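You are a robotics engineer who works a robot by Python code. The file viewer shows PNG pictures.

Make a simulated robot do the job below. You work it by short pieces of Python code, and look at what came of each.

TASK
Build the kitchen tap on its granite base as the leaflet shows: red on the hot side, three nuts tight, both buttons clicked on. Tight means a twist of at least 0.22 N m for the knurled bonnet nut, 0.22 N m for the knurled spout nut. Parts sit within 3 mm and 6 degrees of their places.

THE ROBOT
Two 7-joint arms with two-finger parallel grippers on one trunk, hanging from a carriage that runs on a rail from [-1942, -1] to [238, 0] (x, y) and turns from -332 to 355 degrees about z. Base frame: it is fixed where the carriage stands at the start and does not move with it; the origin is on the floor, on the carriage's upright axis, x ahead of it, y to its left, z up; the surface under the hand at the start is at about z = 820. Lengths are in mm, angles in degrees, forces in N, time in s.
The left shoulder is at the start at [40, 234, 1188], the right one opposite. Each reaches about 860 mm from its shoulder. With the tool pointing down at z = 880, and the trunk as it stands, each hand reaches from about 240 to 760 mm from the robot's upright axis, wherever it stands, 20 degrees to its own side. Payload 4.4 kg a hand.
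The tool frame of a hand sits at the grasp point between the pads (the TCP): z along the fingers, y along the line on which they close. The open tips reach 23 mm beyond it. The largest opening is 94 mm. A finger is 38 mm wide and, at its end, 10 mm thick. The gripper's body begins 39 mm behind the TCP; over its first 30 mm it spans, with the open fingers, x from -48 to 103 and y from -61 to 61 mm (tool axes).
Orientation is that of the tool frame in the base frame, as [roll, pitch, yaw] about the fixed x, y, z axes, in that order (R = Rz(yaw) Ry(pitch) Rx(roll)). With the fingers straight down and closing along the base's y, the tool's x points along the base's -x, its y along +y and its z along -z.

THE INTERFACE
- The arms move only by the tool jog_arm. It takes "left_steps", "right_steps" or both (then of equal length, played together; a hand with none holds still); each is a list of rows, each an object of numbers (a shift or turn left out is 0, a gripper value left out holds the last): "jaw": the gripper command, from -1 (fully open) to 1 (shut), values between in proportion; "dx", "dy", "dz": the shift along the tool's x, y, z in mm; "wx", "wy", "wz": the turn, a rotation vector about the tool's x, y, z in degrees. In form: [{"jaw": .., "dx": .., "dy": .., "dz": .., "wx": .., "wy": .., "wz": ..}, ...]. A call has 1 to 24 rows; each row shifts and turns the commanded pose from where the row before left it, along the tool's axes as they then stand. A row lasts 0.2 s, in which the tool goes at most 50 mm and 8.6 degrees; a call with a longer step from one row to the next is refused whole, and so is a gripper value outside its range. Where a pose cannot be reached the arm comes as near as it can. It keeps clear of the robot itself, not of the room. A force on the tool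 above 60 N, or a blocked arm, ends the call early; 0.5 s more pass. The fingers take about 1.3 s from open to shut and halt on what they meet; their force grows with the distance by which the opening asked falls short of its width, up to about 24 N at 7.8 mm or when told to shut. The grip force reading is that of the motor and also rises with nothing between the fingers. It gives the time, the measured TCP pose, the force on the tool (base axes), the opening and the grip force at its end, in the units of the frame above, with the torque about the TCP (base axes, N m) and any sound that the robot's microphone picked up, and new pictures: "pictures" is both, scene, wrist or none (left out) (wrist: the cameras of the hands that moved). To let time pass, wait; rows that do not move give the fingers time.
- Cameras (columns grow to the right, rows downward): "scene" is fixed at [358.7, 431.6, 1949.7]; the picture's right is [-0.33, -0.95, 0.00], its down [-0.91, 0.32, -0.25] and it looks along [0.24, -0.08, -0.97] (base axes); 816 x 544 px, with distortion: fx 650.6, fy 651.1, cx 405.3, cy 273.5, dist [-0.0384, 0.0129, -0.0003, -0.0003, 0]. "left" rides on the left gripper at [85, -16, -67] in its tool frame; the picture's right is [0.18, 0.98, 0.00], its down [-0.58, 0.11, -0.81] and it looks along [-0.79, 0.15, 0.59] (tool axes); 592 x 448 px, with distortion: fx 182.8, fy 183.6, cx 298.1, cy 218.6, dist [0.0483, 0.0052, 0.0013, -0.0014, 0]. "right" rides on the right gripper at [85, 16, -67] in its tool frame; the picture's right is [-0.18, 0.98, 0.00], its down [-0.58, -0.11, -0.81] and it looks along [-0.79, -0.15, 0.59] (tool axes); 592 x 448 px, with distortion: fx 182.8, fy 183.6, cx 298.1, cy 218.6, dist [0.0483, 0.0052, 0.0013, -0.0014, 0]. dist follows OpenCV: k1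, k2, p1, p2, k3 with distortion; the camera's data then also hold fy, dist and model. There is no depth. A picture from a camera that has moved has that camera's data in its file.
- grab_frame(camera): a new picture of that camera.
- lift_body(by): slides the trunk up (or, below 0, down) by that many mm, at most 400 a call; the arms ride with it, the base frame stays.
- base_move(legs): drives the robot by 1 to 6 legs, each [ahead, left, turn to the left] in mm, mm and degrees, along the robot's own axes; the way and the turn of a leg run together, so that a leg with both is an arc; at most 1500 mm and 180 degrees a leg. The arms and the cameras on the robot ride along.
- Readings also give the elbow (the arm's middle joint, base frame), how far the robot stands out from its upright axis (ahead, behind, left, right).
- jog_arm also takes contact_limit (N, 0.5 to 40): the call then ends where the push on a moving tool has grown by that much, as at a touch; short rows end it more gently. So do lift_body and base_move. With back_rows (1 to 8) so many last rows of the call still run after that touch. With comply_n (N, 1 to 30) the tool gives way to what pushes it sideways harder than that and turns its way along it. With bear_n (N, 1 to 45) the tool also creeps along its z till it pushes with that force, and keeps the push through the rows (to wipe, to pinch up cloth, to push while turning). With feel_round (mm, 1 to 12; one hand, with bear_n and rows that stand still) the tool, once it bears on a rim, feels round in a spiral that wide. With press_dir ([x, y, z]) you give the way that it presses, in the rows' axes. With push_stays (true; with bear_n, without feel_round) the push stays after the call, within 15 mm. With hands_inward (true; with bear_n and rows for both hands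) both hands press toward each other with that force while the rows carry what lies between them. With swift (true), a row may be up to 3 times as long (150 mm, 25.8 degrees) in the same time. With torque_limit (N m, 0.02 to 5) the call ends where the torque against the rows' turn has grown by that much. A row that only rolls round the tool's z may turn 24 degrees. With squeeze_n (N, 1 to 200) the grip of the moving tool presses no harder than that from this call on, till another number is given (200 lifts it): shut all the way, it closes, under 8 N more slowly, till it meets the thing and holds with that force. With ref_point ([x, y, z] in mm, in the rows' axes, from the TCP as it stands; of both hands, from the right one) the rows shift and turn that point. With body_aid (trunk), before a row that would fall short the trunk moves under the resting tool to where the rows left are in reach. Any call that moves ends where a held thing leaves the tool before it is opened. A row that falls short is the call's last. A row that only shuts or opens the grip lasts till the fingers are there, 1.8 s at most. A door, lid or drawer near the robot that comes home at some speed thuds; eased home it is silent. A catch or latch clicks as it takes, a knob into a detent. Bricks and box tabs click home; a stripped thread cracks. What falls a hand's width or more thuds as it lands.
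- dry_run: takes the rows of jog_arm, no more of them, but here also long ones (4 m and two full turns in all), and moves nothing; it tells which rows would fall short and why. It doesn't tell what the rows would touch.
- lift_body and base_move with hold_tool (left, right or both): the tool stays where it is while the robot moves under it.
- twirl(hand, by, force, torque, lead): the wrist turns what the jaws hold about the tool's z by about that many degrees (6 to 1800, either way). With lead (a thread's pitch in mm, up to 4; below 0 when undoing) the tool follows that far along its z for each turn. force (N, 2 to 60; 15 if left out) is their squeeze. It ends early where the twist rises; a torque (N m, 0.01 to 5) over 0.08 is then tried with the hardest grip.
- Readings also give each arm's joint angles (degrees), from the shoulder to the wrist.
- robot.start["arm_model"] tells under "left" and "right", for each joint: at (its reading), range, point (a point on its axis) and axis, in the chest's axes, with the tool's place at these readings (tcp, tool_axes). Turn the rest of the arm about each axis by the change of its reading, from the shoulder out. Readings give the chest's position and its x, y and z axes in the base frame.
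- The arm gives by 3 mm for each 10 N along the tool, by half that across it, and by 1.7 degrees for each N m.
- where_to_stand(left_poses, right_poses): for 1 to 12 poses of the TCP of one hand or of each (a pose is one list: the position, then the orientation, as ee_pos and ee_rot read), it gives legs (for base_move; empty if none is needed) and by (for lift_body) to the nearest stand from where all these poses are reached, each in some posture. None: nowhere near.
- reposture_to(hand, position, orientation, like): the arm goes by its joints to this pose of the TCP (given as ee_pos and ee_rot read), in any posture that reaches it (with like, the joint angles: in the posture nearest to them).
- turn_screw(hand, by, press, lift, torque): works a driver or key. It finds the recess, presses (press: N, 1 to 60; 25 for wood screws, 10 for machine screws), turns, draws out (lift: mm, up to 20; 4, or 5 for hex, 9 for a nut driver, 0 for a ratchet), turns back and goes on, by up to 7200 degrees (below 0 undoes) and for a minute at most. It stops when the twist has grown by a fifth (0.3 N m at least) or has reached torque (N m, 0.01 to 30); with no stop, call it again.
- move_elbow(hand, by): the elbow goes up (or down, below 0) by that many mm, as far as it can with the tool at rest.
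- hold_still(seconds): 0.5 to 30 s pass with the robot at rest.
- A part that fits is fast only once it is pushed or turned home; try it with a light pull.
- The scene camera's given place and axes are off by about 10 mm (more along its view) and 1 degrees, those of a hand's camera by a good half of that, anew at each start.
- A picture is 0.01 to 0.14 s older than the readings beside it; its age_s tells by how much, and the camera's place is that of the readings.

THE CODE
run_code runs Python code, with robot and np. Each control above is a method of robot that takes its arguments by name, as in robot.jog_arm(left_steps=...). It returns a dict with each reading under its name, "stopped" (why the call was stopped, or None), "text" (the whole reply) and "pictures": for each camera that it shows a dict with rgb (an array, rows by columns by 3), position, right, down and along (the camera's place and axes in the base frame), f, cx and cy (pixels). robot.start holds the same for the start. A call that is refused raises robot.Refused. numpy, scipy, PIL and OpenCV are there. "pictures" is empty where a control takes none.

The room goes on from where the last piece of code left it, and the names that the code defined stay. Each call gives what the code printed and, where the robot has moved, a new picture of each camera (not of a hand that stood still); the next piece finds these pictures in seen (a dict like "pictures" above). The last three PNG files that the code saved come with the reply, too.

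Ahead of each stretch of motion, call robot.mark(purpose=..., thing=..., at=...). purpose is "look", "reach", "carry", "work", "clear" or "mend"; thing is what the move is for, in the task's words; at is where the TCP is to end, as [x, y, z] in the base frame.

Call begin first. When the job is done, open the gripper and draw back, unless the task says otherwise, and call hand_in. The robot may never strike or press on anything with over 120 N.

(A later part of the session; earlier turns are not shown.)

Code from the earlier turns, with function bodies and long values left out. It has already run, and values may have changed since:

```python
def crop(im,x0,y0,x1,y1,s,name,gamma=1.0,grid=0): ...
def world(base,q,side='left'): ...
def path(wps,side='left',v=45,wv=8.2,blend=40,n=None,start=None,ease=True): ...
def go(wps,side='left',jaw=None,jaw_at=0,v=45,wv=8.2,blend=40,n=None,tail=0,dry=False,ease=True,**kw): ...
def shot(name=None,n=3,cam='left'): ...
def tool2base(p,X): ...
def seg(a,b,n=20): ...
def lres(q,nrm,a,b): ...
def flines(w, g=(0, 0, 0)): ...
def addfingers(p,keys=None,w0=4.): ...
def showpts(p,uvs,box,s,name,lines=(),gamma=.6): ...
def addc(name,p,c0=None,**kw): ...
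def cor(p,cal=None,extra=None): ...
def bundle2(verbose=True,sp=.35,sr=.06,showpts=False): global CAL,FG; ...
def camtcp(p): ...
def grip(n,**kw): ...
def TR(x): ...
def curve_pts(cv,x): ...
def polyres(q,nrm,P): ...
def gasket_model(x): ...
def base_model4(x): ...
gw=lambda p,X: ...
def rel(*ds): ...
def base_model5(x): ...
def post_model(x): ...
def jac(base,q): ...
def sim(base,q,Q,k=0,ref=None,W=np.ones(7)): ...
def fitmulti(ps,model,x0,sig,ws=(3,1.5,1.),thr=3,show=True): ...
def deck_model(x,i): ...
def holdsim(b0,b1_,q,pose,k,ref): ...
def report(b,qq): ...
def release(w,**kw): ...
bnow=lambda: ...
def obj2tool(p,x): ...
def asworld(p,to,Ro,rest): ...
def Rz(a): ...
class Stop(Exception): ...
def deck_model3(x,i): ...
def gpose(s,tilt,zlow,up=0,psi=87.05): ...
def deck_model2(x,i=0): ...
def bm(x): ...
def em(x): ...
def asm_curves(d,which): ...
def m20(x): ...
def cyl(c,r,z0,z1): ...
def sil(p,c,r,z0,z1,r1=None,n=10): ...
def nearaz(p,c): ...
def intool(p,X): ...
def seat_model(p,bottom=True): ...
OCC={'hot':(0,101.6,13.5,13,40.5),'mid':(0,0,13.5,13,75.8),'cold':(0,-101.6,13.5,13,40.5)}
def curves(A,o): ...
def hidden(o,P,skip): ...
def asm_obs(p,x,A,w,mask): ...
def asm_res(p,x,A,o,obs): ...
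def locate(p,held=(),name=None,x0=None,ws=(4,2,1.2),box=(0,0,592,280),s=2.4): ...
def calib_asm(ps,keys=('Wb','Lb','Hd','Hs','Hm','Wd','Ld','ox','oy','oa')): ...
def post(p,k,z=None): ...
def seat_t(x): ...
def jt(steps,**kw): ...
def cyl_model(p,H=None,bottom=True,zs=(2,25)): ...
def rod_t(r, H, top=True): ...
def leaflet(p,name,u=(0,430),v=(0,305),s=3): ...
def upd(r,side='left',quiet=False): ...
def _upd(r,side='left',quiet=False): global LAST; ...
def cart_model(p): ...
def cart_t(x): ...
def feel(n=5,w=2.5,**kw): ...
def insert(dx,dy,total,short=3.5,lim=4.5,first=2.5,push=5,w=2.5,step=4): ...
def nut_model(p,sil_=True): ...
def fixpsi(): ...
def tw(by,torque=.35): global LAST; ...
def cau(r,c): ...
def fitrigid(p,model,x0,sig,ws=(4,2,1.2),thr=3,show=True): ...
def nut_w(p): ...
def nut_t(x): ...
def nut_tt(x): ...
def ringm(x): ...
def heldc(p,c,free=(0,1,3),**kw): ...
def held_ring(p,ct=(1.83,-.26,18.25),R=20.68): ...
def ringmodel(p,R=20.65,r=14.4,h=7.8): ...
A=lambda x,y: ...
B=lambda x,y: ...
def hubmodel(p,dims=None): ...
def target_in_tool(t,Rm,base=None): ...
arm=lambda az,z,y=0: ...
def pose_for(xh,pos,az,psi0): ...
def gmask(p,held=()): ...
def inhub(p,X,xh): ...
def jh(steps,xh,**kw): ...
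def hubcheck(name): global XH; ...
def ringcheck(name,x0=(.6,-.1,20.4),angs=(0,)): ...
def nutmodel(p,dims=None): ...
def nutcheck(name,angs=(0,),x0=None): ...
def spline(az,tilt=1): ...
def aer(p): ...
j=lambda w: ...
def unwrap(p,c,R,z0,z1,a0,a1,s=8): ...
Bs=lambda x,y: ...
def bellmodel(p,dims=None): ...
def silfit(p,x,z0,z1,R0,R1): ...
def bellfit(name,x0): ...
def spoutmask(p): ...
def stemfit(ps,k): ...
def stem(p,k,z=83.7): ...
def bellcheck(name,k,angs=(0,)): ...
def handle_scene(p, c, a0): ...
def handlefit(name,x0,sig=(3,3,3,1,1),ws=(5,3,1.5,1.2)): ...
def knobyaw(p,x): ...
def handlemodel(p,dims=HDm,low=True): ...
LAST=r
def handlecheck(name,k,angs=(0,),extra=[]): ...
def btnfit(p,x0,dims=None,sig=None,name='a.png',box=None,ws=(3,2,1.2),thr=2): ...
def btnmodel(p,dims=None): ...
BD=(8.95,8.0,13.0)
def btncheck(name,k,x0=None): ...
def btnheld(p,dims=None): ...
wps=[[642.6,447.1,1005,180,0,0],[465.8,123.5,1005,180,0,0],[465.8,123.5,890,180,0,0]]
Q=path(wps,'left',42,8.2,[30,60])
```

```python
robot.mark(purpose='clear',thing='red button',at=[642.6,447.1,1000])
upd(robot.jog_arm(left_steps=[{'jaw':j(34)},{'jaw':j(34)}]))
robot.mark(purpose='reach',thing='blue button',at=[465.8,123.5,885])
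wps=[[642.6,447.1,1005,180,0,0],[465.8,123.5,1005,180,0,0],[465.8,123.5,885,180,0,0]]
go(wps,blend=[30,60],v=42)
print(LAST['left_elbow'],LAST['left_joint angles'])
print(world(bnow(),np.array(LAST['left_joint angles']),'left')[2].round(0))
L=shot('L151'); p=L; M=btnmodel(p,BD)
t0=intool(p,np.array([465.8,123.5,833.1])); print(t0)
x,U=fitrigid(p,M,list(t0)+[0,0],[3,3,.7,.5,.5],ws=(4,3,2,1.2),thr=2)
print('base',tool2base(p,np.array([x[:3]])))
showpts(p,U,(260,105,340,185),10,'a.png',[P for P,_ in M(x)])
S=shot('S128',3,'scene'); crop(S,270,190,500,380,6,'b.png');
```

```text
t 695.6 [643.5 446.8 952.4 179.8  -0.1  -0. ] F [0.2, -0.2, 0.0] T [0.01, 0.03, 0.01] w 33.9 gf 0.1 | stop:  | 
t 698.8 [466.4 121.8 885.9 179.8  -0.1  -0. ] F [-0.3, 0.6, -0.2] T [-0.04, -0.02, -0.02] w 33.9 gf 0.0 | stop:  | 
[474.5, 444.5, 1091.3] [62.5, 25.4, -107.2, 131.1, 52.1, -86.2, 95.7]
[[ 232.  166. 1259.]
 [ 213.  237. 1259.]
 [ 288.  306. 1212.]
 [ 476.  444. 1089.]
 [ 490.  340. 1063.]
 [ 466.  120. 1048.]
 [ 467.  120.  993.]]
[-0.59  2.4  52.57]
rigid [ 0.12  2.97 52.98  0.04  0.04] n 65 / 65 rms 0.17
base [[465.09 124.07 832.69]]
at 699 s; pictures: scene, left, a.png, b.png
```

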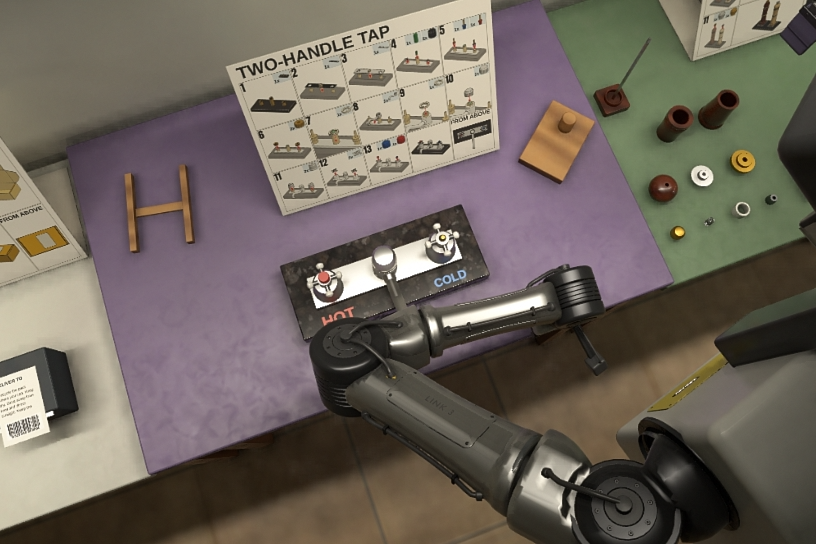

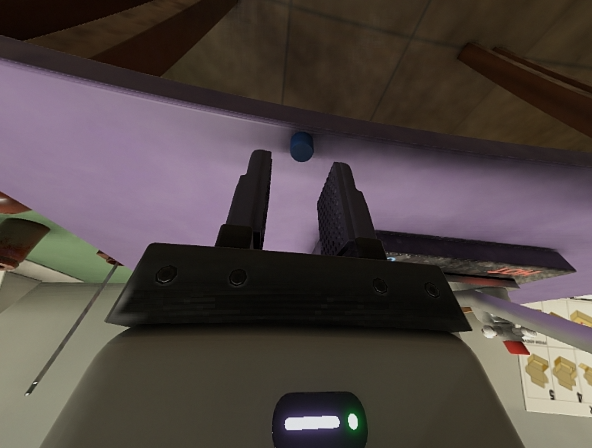

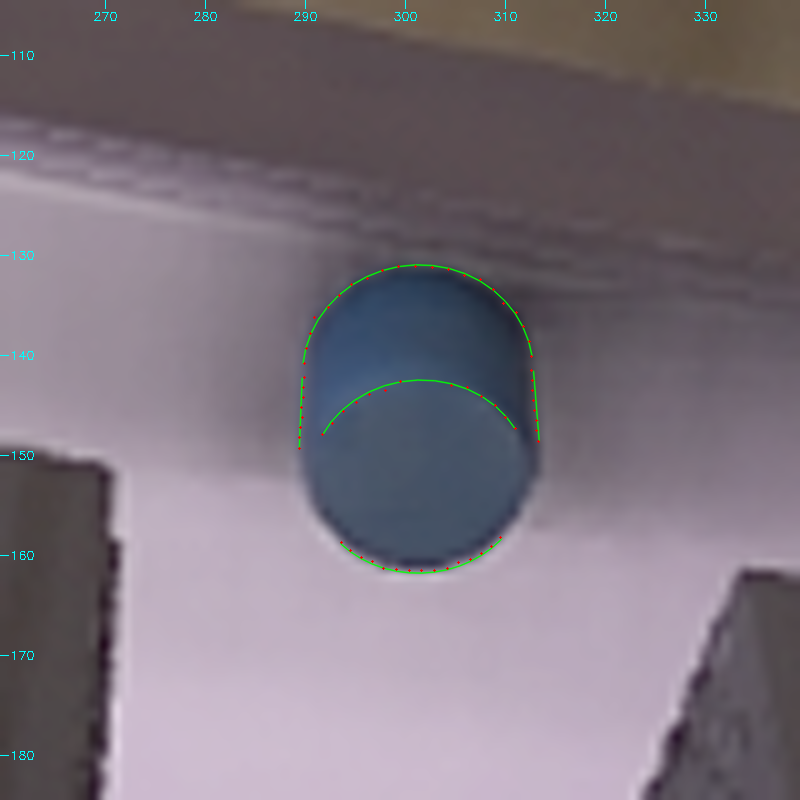

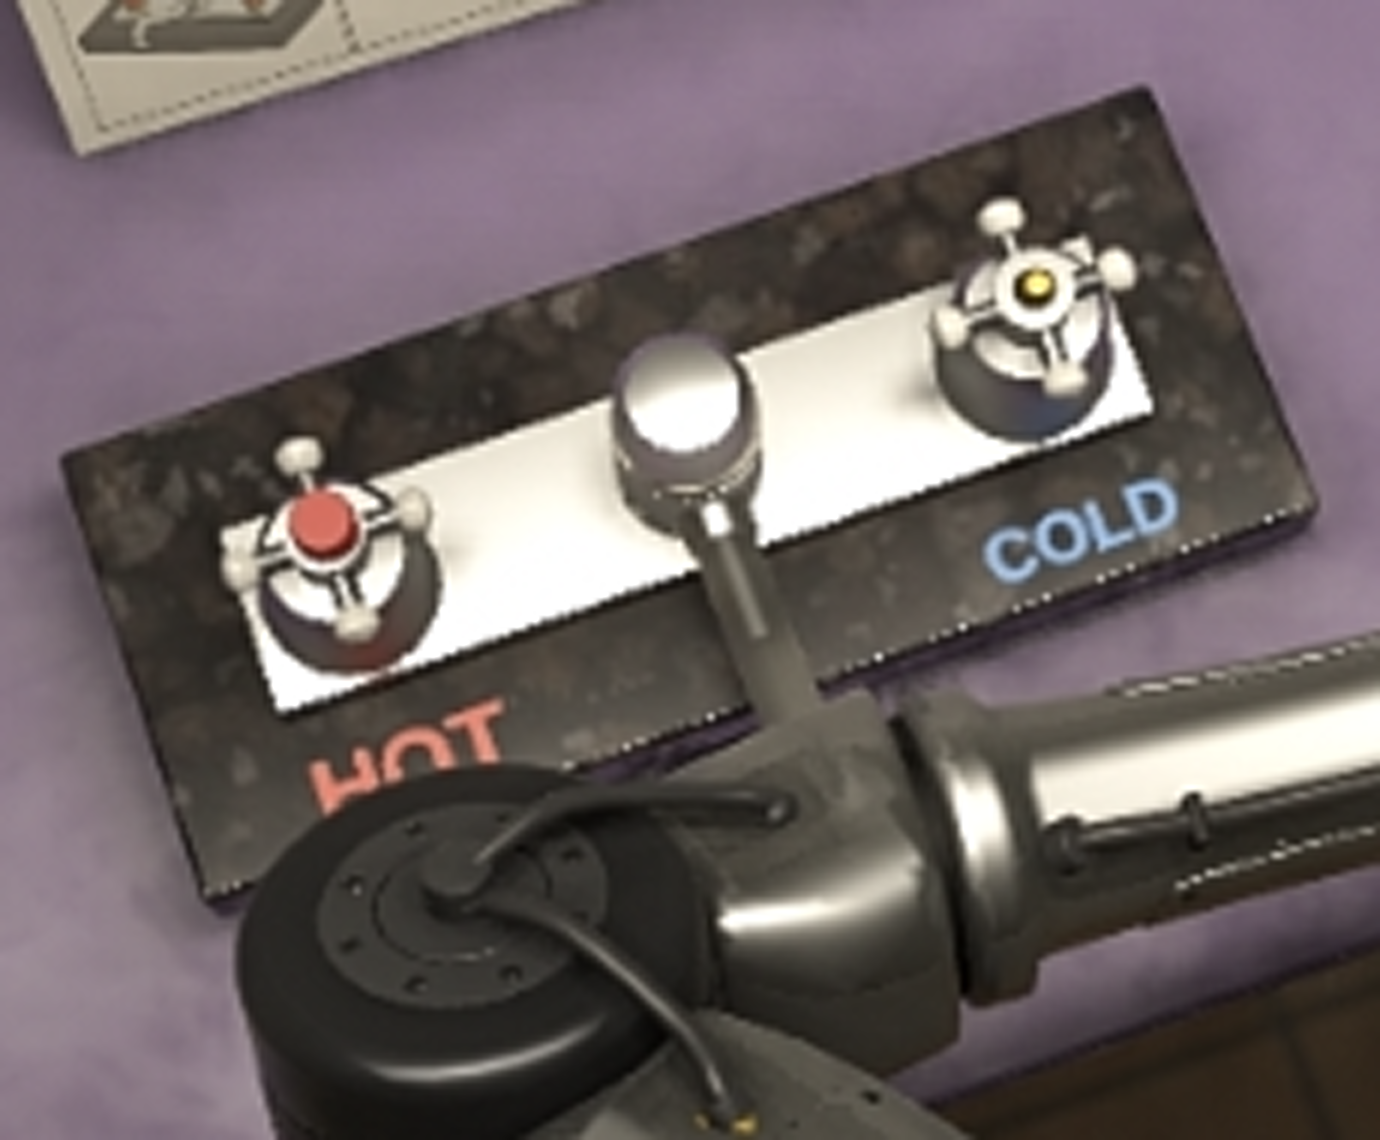

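```python
robot.mark(purpose='reach',thing='blue button',at=[465.2,124,845])
jt([(0.1,1.2,9,1),(0.1,1.3,17,1),(0,0.2,9,1),(0,0,3.5,1)])
print(world(bnow(),np.array(LAST['left_joint angles']),'left')[2].round(0))
L=shot('L152'); p=L; M=btnmodel(p,BD)
t0=intool(p,np.array([465.1,124.0,833.0])); print(t0)
x,U=fitrigid(p,M,list(t0)+[0,0],[3,3,1,.5,.5],ws=(3,2,1.2),thr=2)
print('base',tool2base(p,np.array([x[:3]])))
showpts(p,U,(255,135,345,215),10,'a.png',[P for P,_ in M(x)])
```

```text
t 699.8 [464.2 124.8 847.5 179.8  -0.1  -0. ] F [0.5, 0.9, -0.2] T [-0.01, 0.03, -0.02] w 33.9 gf 0.0 | stop:  | 
[[ 232.  166. 1259.]
 [ 213.  237. 1259.]
 [ 284.  307. 1207.]
 [ 462.  446. 1071.]
 [ 479.  344. 1037.]
 [ 465.  125. 1010.]
 [ 465.  125.  955.]]
[-0.61 -1.47 13.82]
rigid [-1.41 -1.51 14.25  0.04  0.12] n 56 / 60 rms 0.31
base [[465.9  123.96 832.57]]
at 700 s; pictures: scene, left, a.png
```

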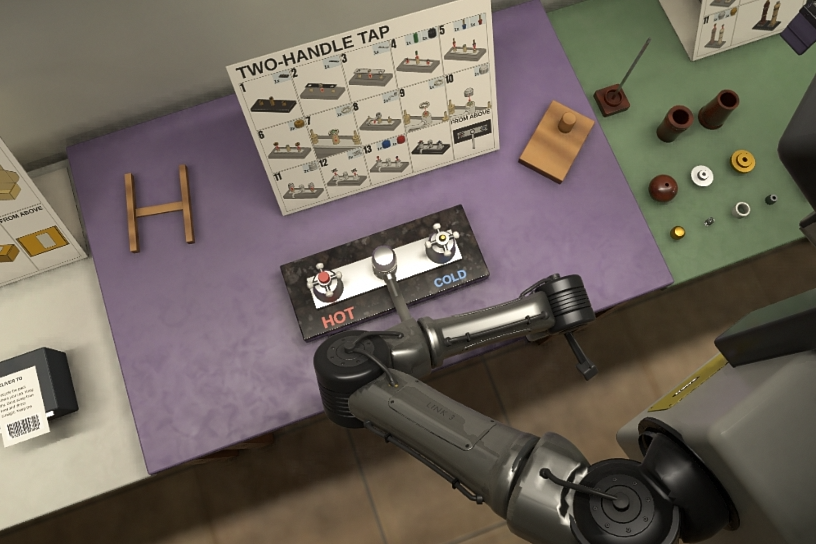

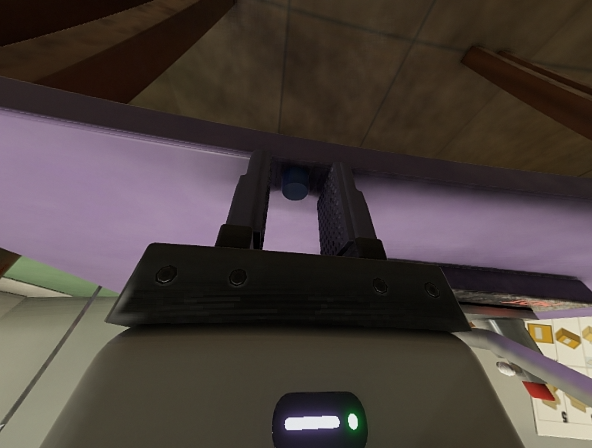

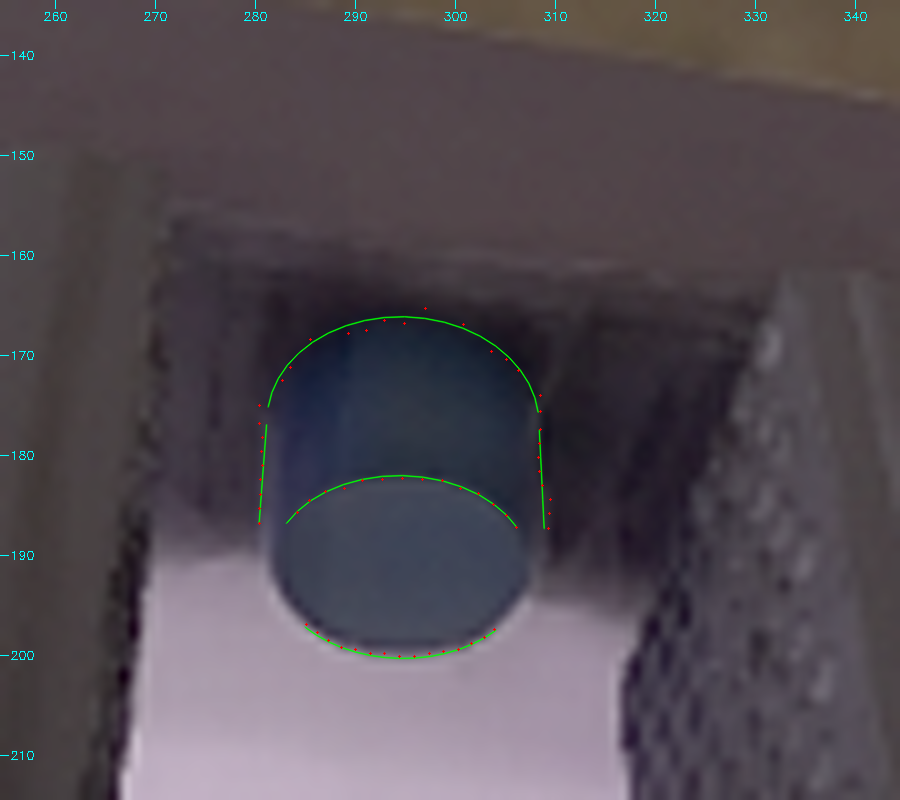

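```python
upd(robot.jog_arm(left_steps=[{'dx':-1.1,'dy':-1.4,'dz':1.8},{'jaw':1}],squeeze_n=200))
L=shot('L153'); p=L; M=btnheld(p)
x,U=fitrigid(p,M,[-.3,0,12.4,0,0],[3,.5,.7,.5,2],ws=(2,1.2),thr=2)
print('base',tool2base(p,np.array([x[:3]])))
showpts(p,U,(255,135,345,215),10,'a.png',[P for P,_ in M(x)])
XB=x.copy()
```

```text
t 700.7 [465.8 124.3 847.1 179.8  -0.1  -0. ] F [-0.6, 0.2, 0.7] T [0.02, 0.02, -0.01] w 17.1 gf 23.7 | stop:  | 
rigid [ 0.86 -0.24 13.12  0.05 -0.02] n 47 / 47 rms 0.26
base [[466.21 124.56 833.68]]
at 701 s; pictures: scene, left, a.png
```

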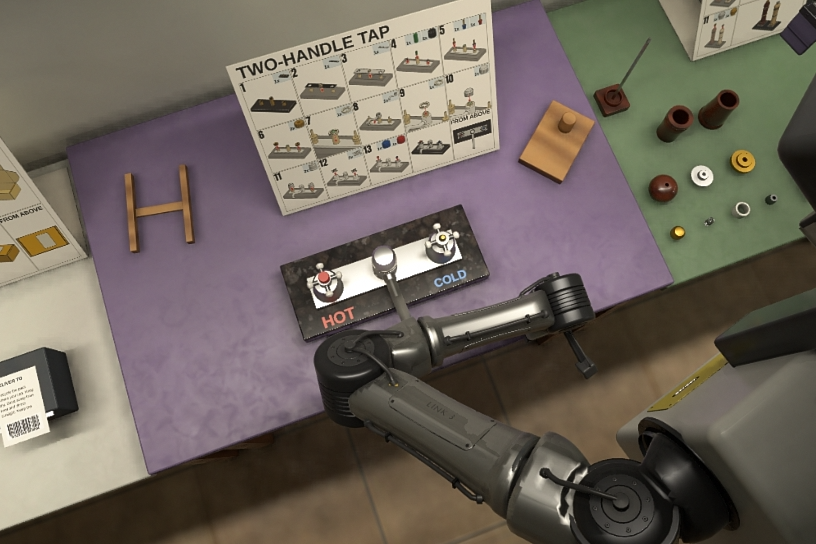

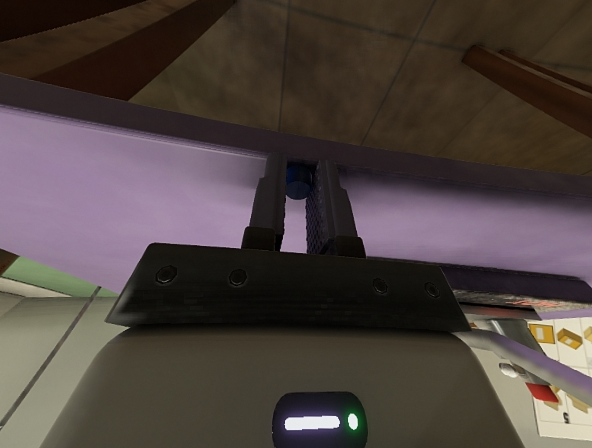

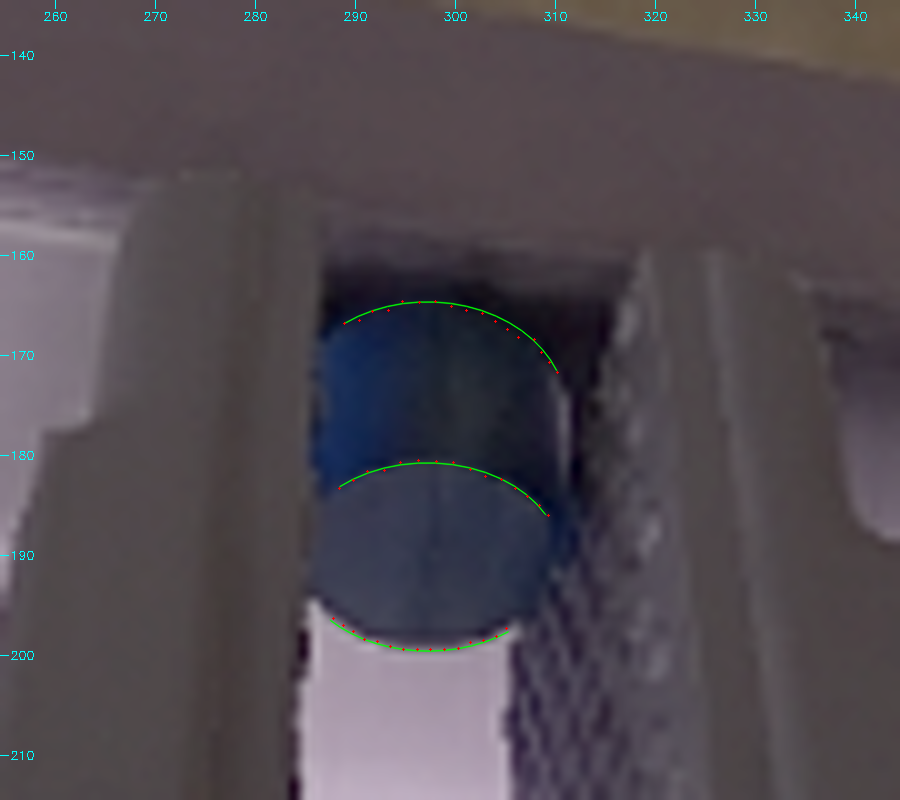

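```python
XB=np.array([0.25,-0.15,13.7,0,0])
robot.mark(purpose='carry',thing='blue button',at=[643.3,243.5,968])
wps=[[478,124.3,900,180,0,0],[520,150,992,180,0,0],[643.3,243.5,992,180,0,0],[643.3,243.5,968.5,180,0,0]]
wps[0]=[466,124.3,890,180,0,0]
Q=path(wps,'left',26,8.2,[25,60,22]); print(len(Q),Q.round(0)[:,:3].tolist())
go(wps,blend=[25,60,22],v=26)
L,x=btncheck('L154','cold')
```

```text
15 [[466.0, 124.0, 847.0], [466.0, 124.0, 860.0], [467.0, 125.0, 883.0], [475.0, 129.0, 907.0], [487.0, 134.0, 930.0], [499.0, 140.0, 952.0], [515.0, 149.0, 970.0], [533.0, 161.0, 984.0], [553.0, 175.0, 991.0], [574.0, 191.0, 992.0], [595.0, 207.0, 992.0], [615.0, 222.0, 992.0], [636.0, 238.0, 991.0], [643.0, 244.0, 976.0], [643.0, 244.0, 968.0]]
t 703.9 [643.3 243.6 967.6 180.2   0.3  -0. ] F [-0.7, 0.1, -0.9] T [0.01, 0.0, 0.03] w 17.1 gf 24.6 | stop:  | 
asm [642.35 343.45 851.39   0.04   0.01  -0.04] n 92 / 92 rms 0.15
stem top [ 0.86 -0.26 31.59] hub top [ 0.82 -0.26 39.39]
rigid [ 0.27 -0.11 13.81  0.01 -0.29] n 47 / 47 rms 0.25
button bottom [ 0.21 -0.12 26.81]
at 704 s; pictures: scene, left, b.png, a.png
```

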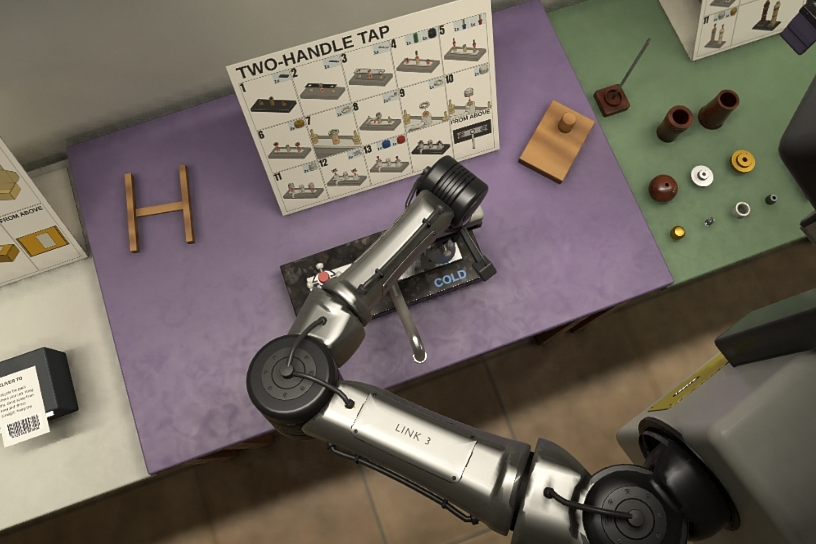

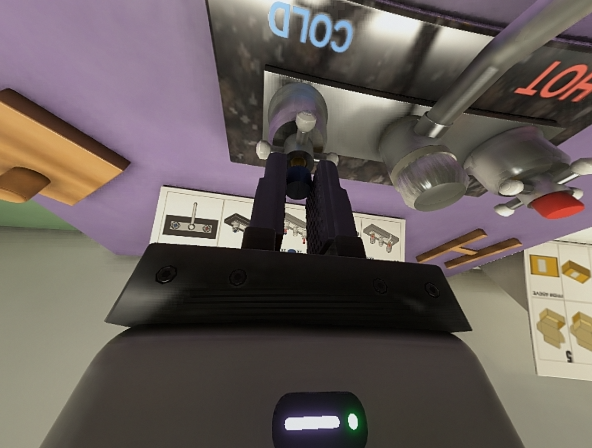

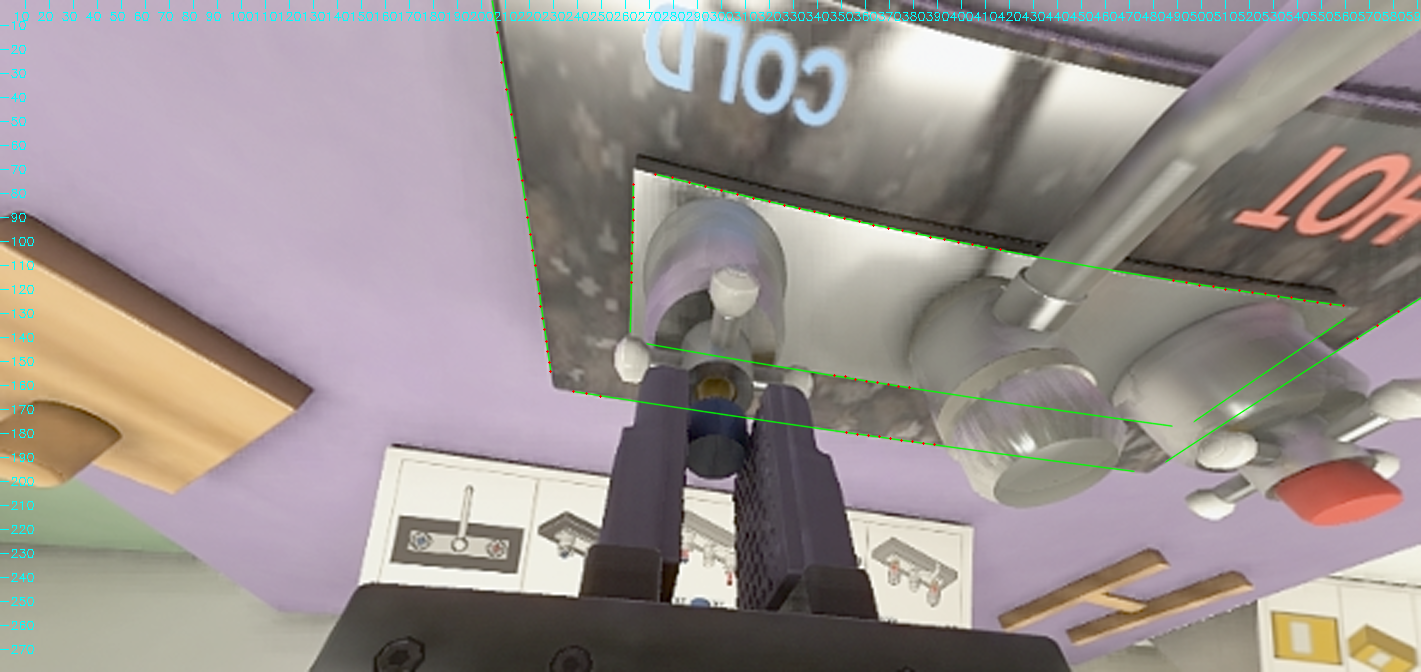

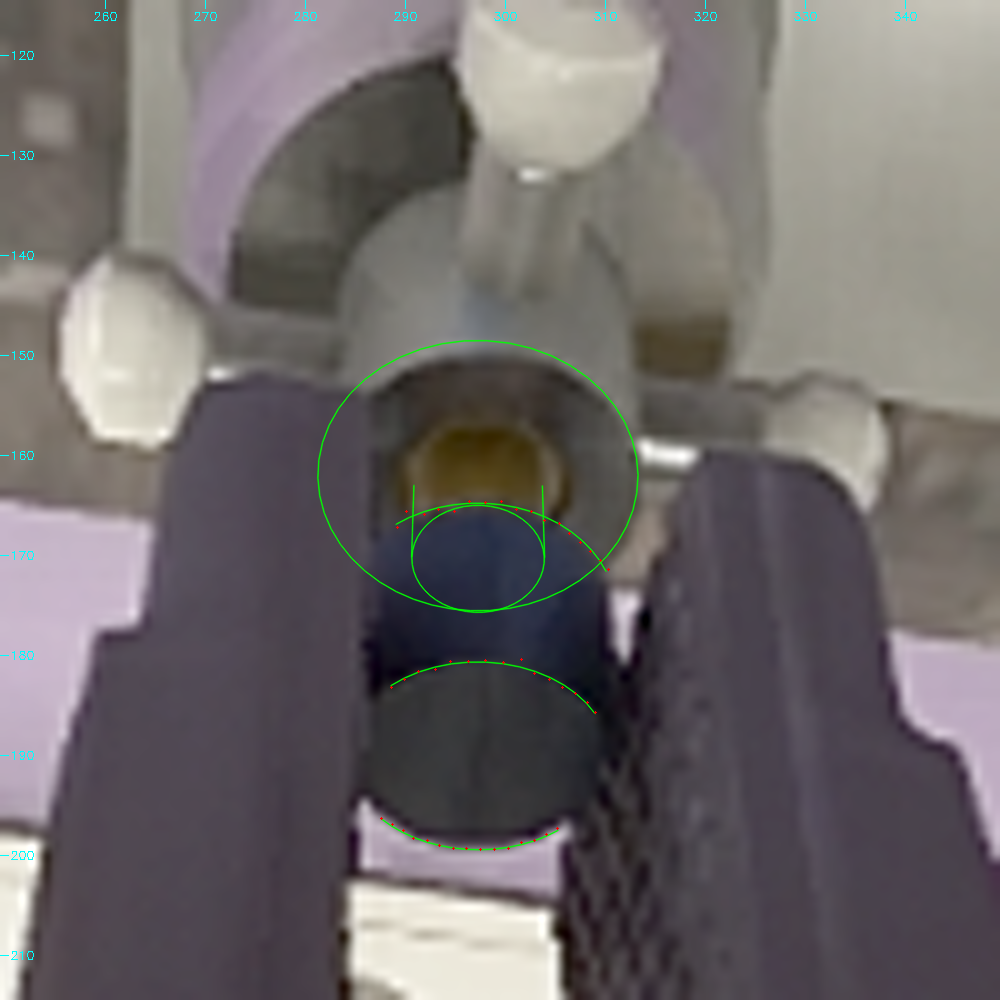

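```python
robot.mark(purpose='work',thing='blue button',at=[642.6,243.5,954])
jt([(0.6,-0.1,2.5,1),(0,0,7.2,6)],contact_limit=5)
L,x=btncheck('L155','cold')
```

```text
t 705.6 [643.5 242.8 957.3 180.3   0.5   0. ] F [-1.7, 0.0, 0.2] T [0.03, 0.06, 0.0] w 17.1 gf 24.1 | stop:  | 
asm [643.23 344.58 851.14  -0.05   0.    -0.04] n 87 / 87 rms 0.16
stem top [ 0.58 -0.25 21.61] hub top [ 0.52 -0.25 29.41]
rigid [ 0.29 -0.15 13.77  0.02  0.04] n 47 / 47 rms 0.18
button bottom [ 0.3  -0.16 26.77]
at 706 s; pictures: scene, left, b.png, a.png
```

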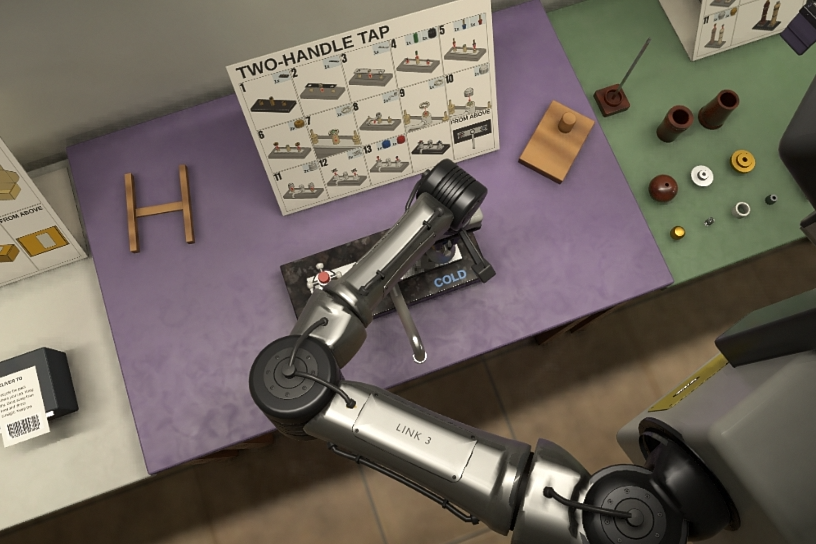

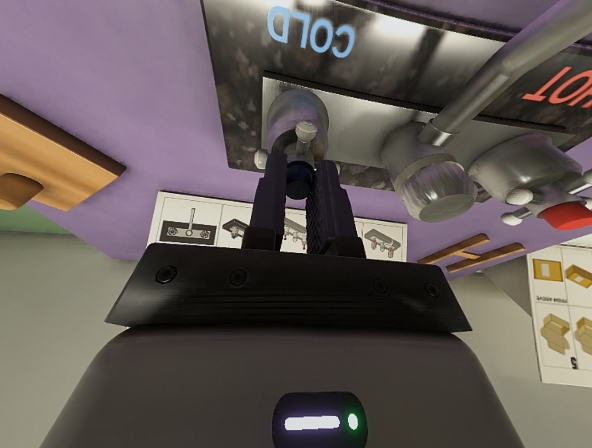

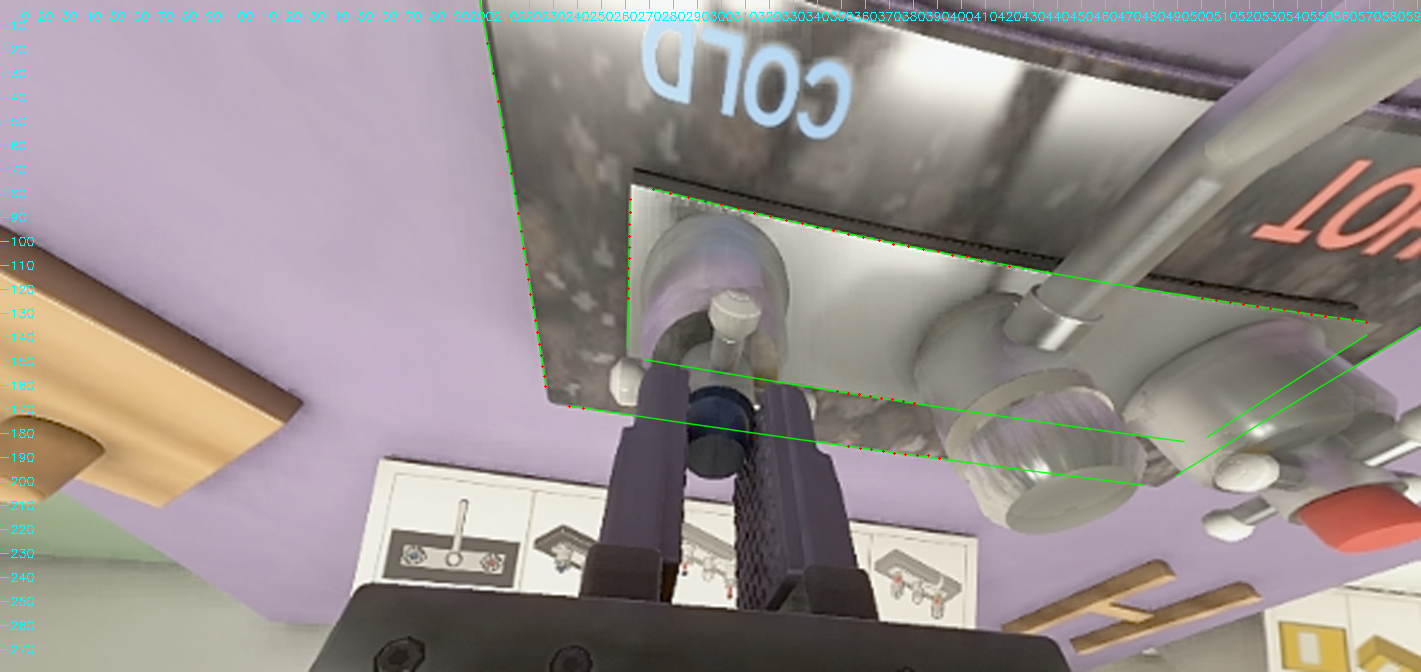

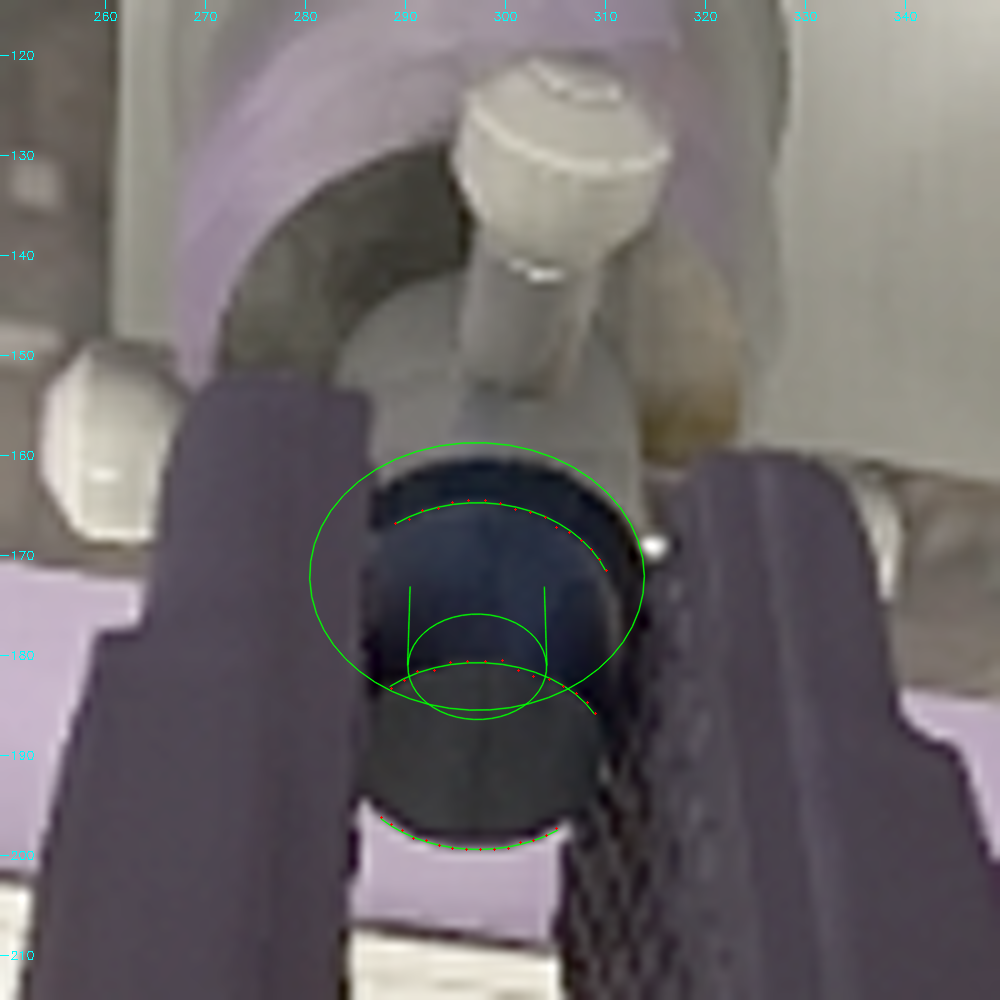

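```python
jt([(0.4,0,1.0,1),(0,0,9.6,8)],contact_limit=18)
L,x=btncheck('L156','cold')
```

```text
t 708.2 [642.4 243.6 954.4 180.1   0.2   0.1] F [0.8, 0.3, 1.0] T [-0.03, 0.03, 0.02] w 17.1 gf 24.1 | stop: stopped in row 9 (left hand): the force on the tool changed by as much as was asked | heard: snap
asm [643.96 345.69 851.29   0.08  -0.02  -0.03] n 88 / 88 rms 0.16
stem top [ 0.17 -0.3  19.74] hub top [ 0.11 -0.28 27.54]
rigid [ 0.31 -0.17 13.71 -0.02  0.11] n 40 / 40 rms 0.18
button bottom [ 0.33 -0.16 26.71]
at 708 s; pictures: scene, b.png, a.png
```

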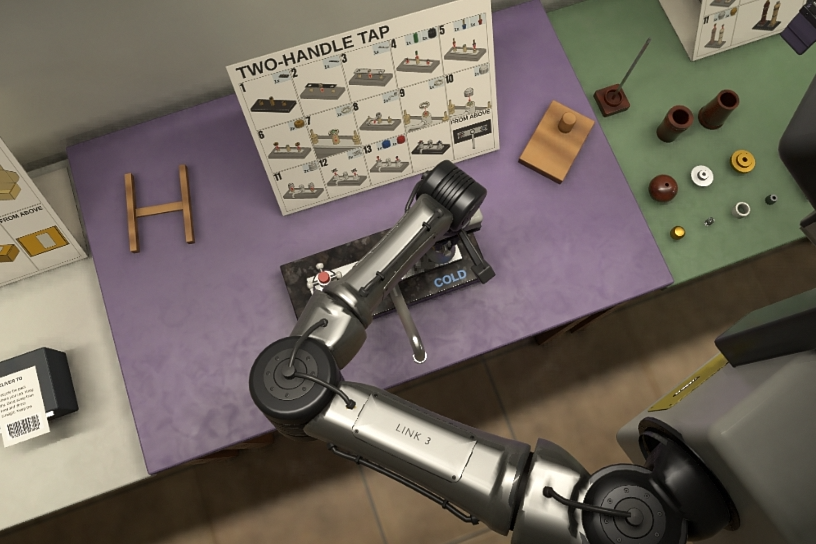

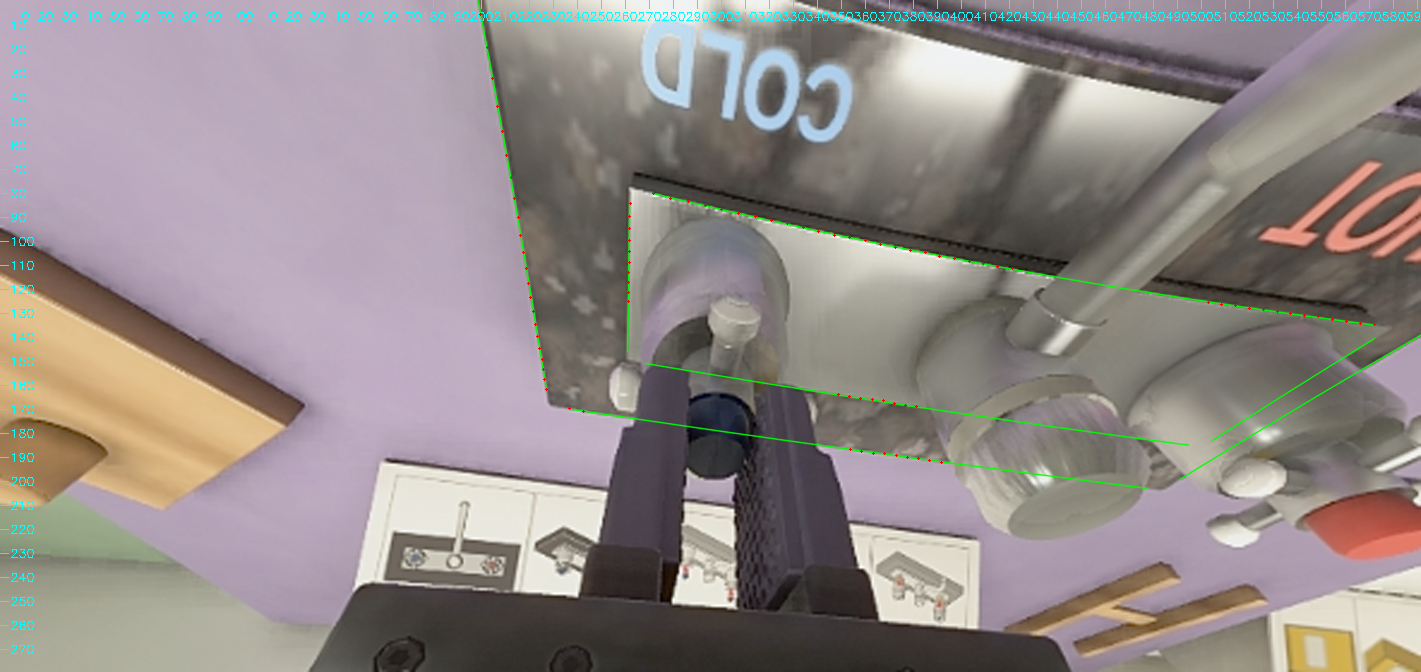

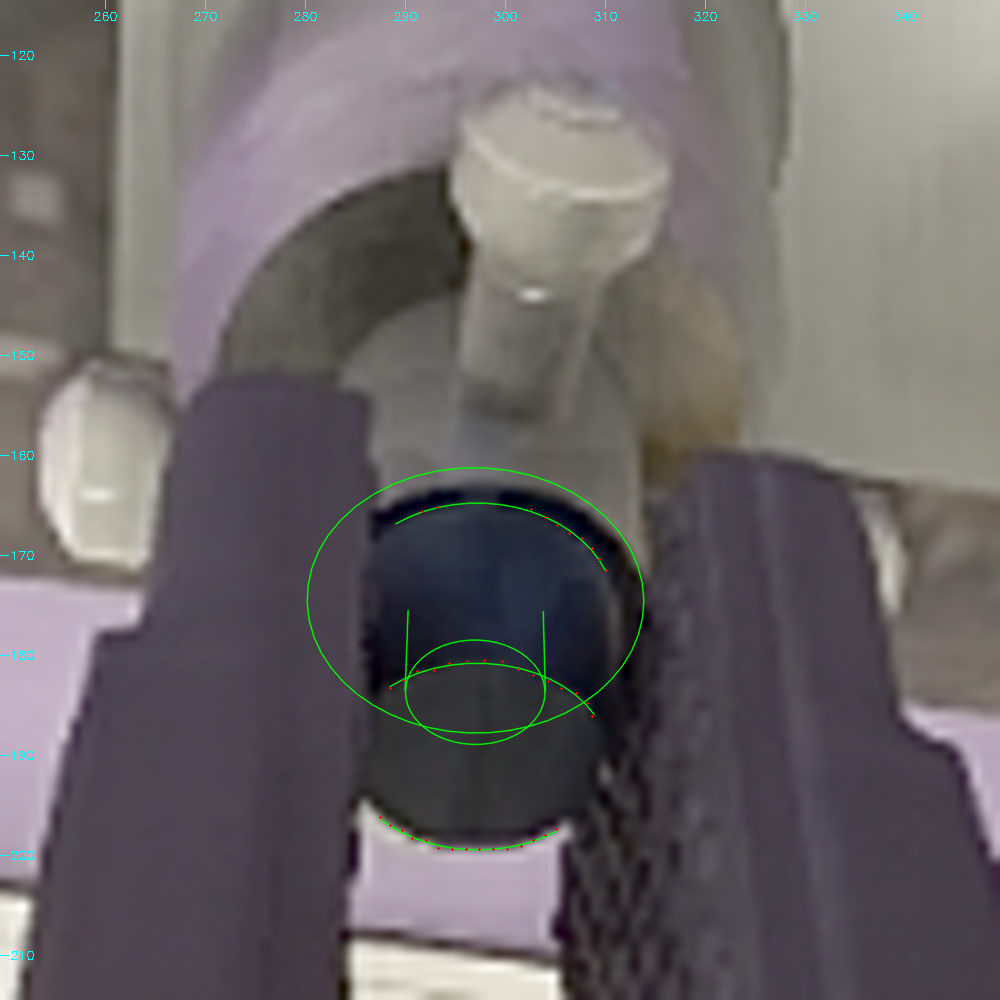

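```python
jt([(0,0,-3.6,6)],contact_limit=4)
L,x=btncheck('L157','cold')
crop(L,150,180,420,260,5,'c.png',gamma=.8);
```

```text
t 709.5 [642.4 243.6 954.4 180.1   0.2   0.1] F [0.9, -0.5, 0.3] T [0.02, -0.05, -0.03] w 17.1 gf 24.7 | stop: stopped in row 4 (left hand): the force on the tool changed by as much as was asked | 
asm [643.91 345.66 851.19   0.08  -0.    -0.02] n 88 / 88 rms 0.15
stem top [ 0.13 -0.34 19.79] hub top [ 0.08 -0.32 27.59]
rigid [ 0.32 -0.17 13.7  -0.02  0.15] n 37 / 37 rms 0.19
button bottom [ 0.35 -0.16 26.7 ]
at 710 s; pictures: scene, b.png, a.png, c.png
```

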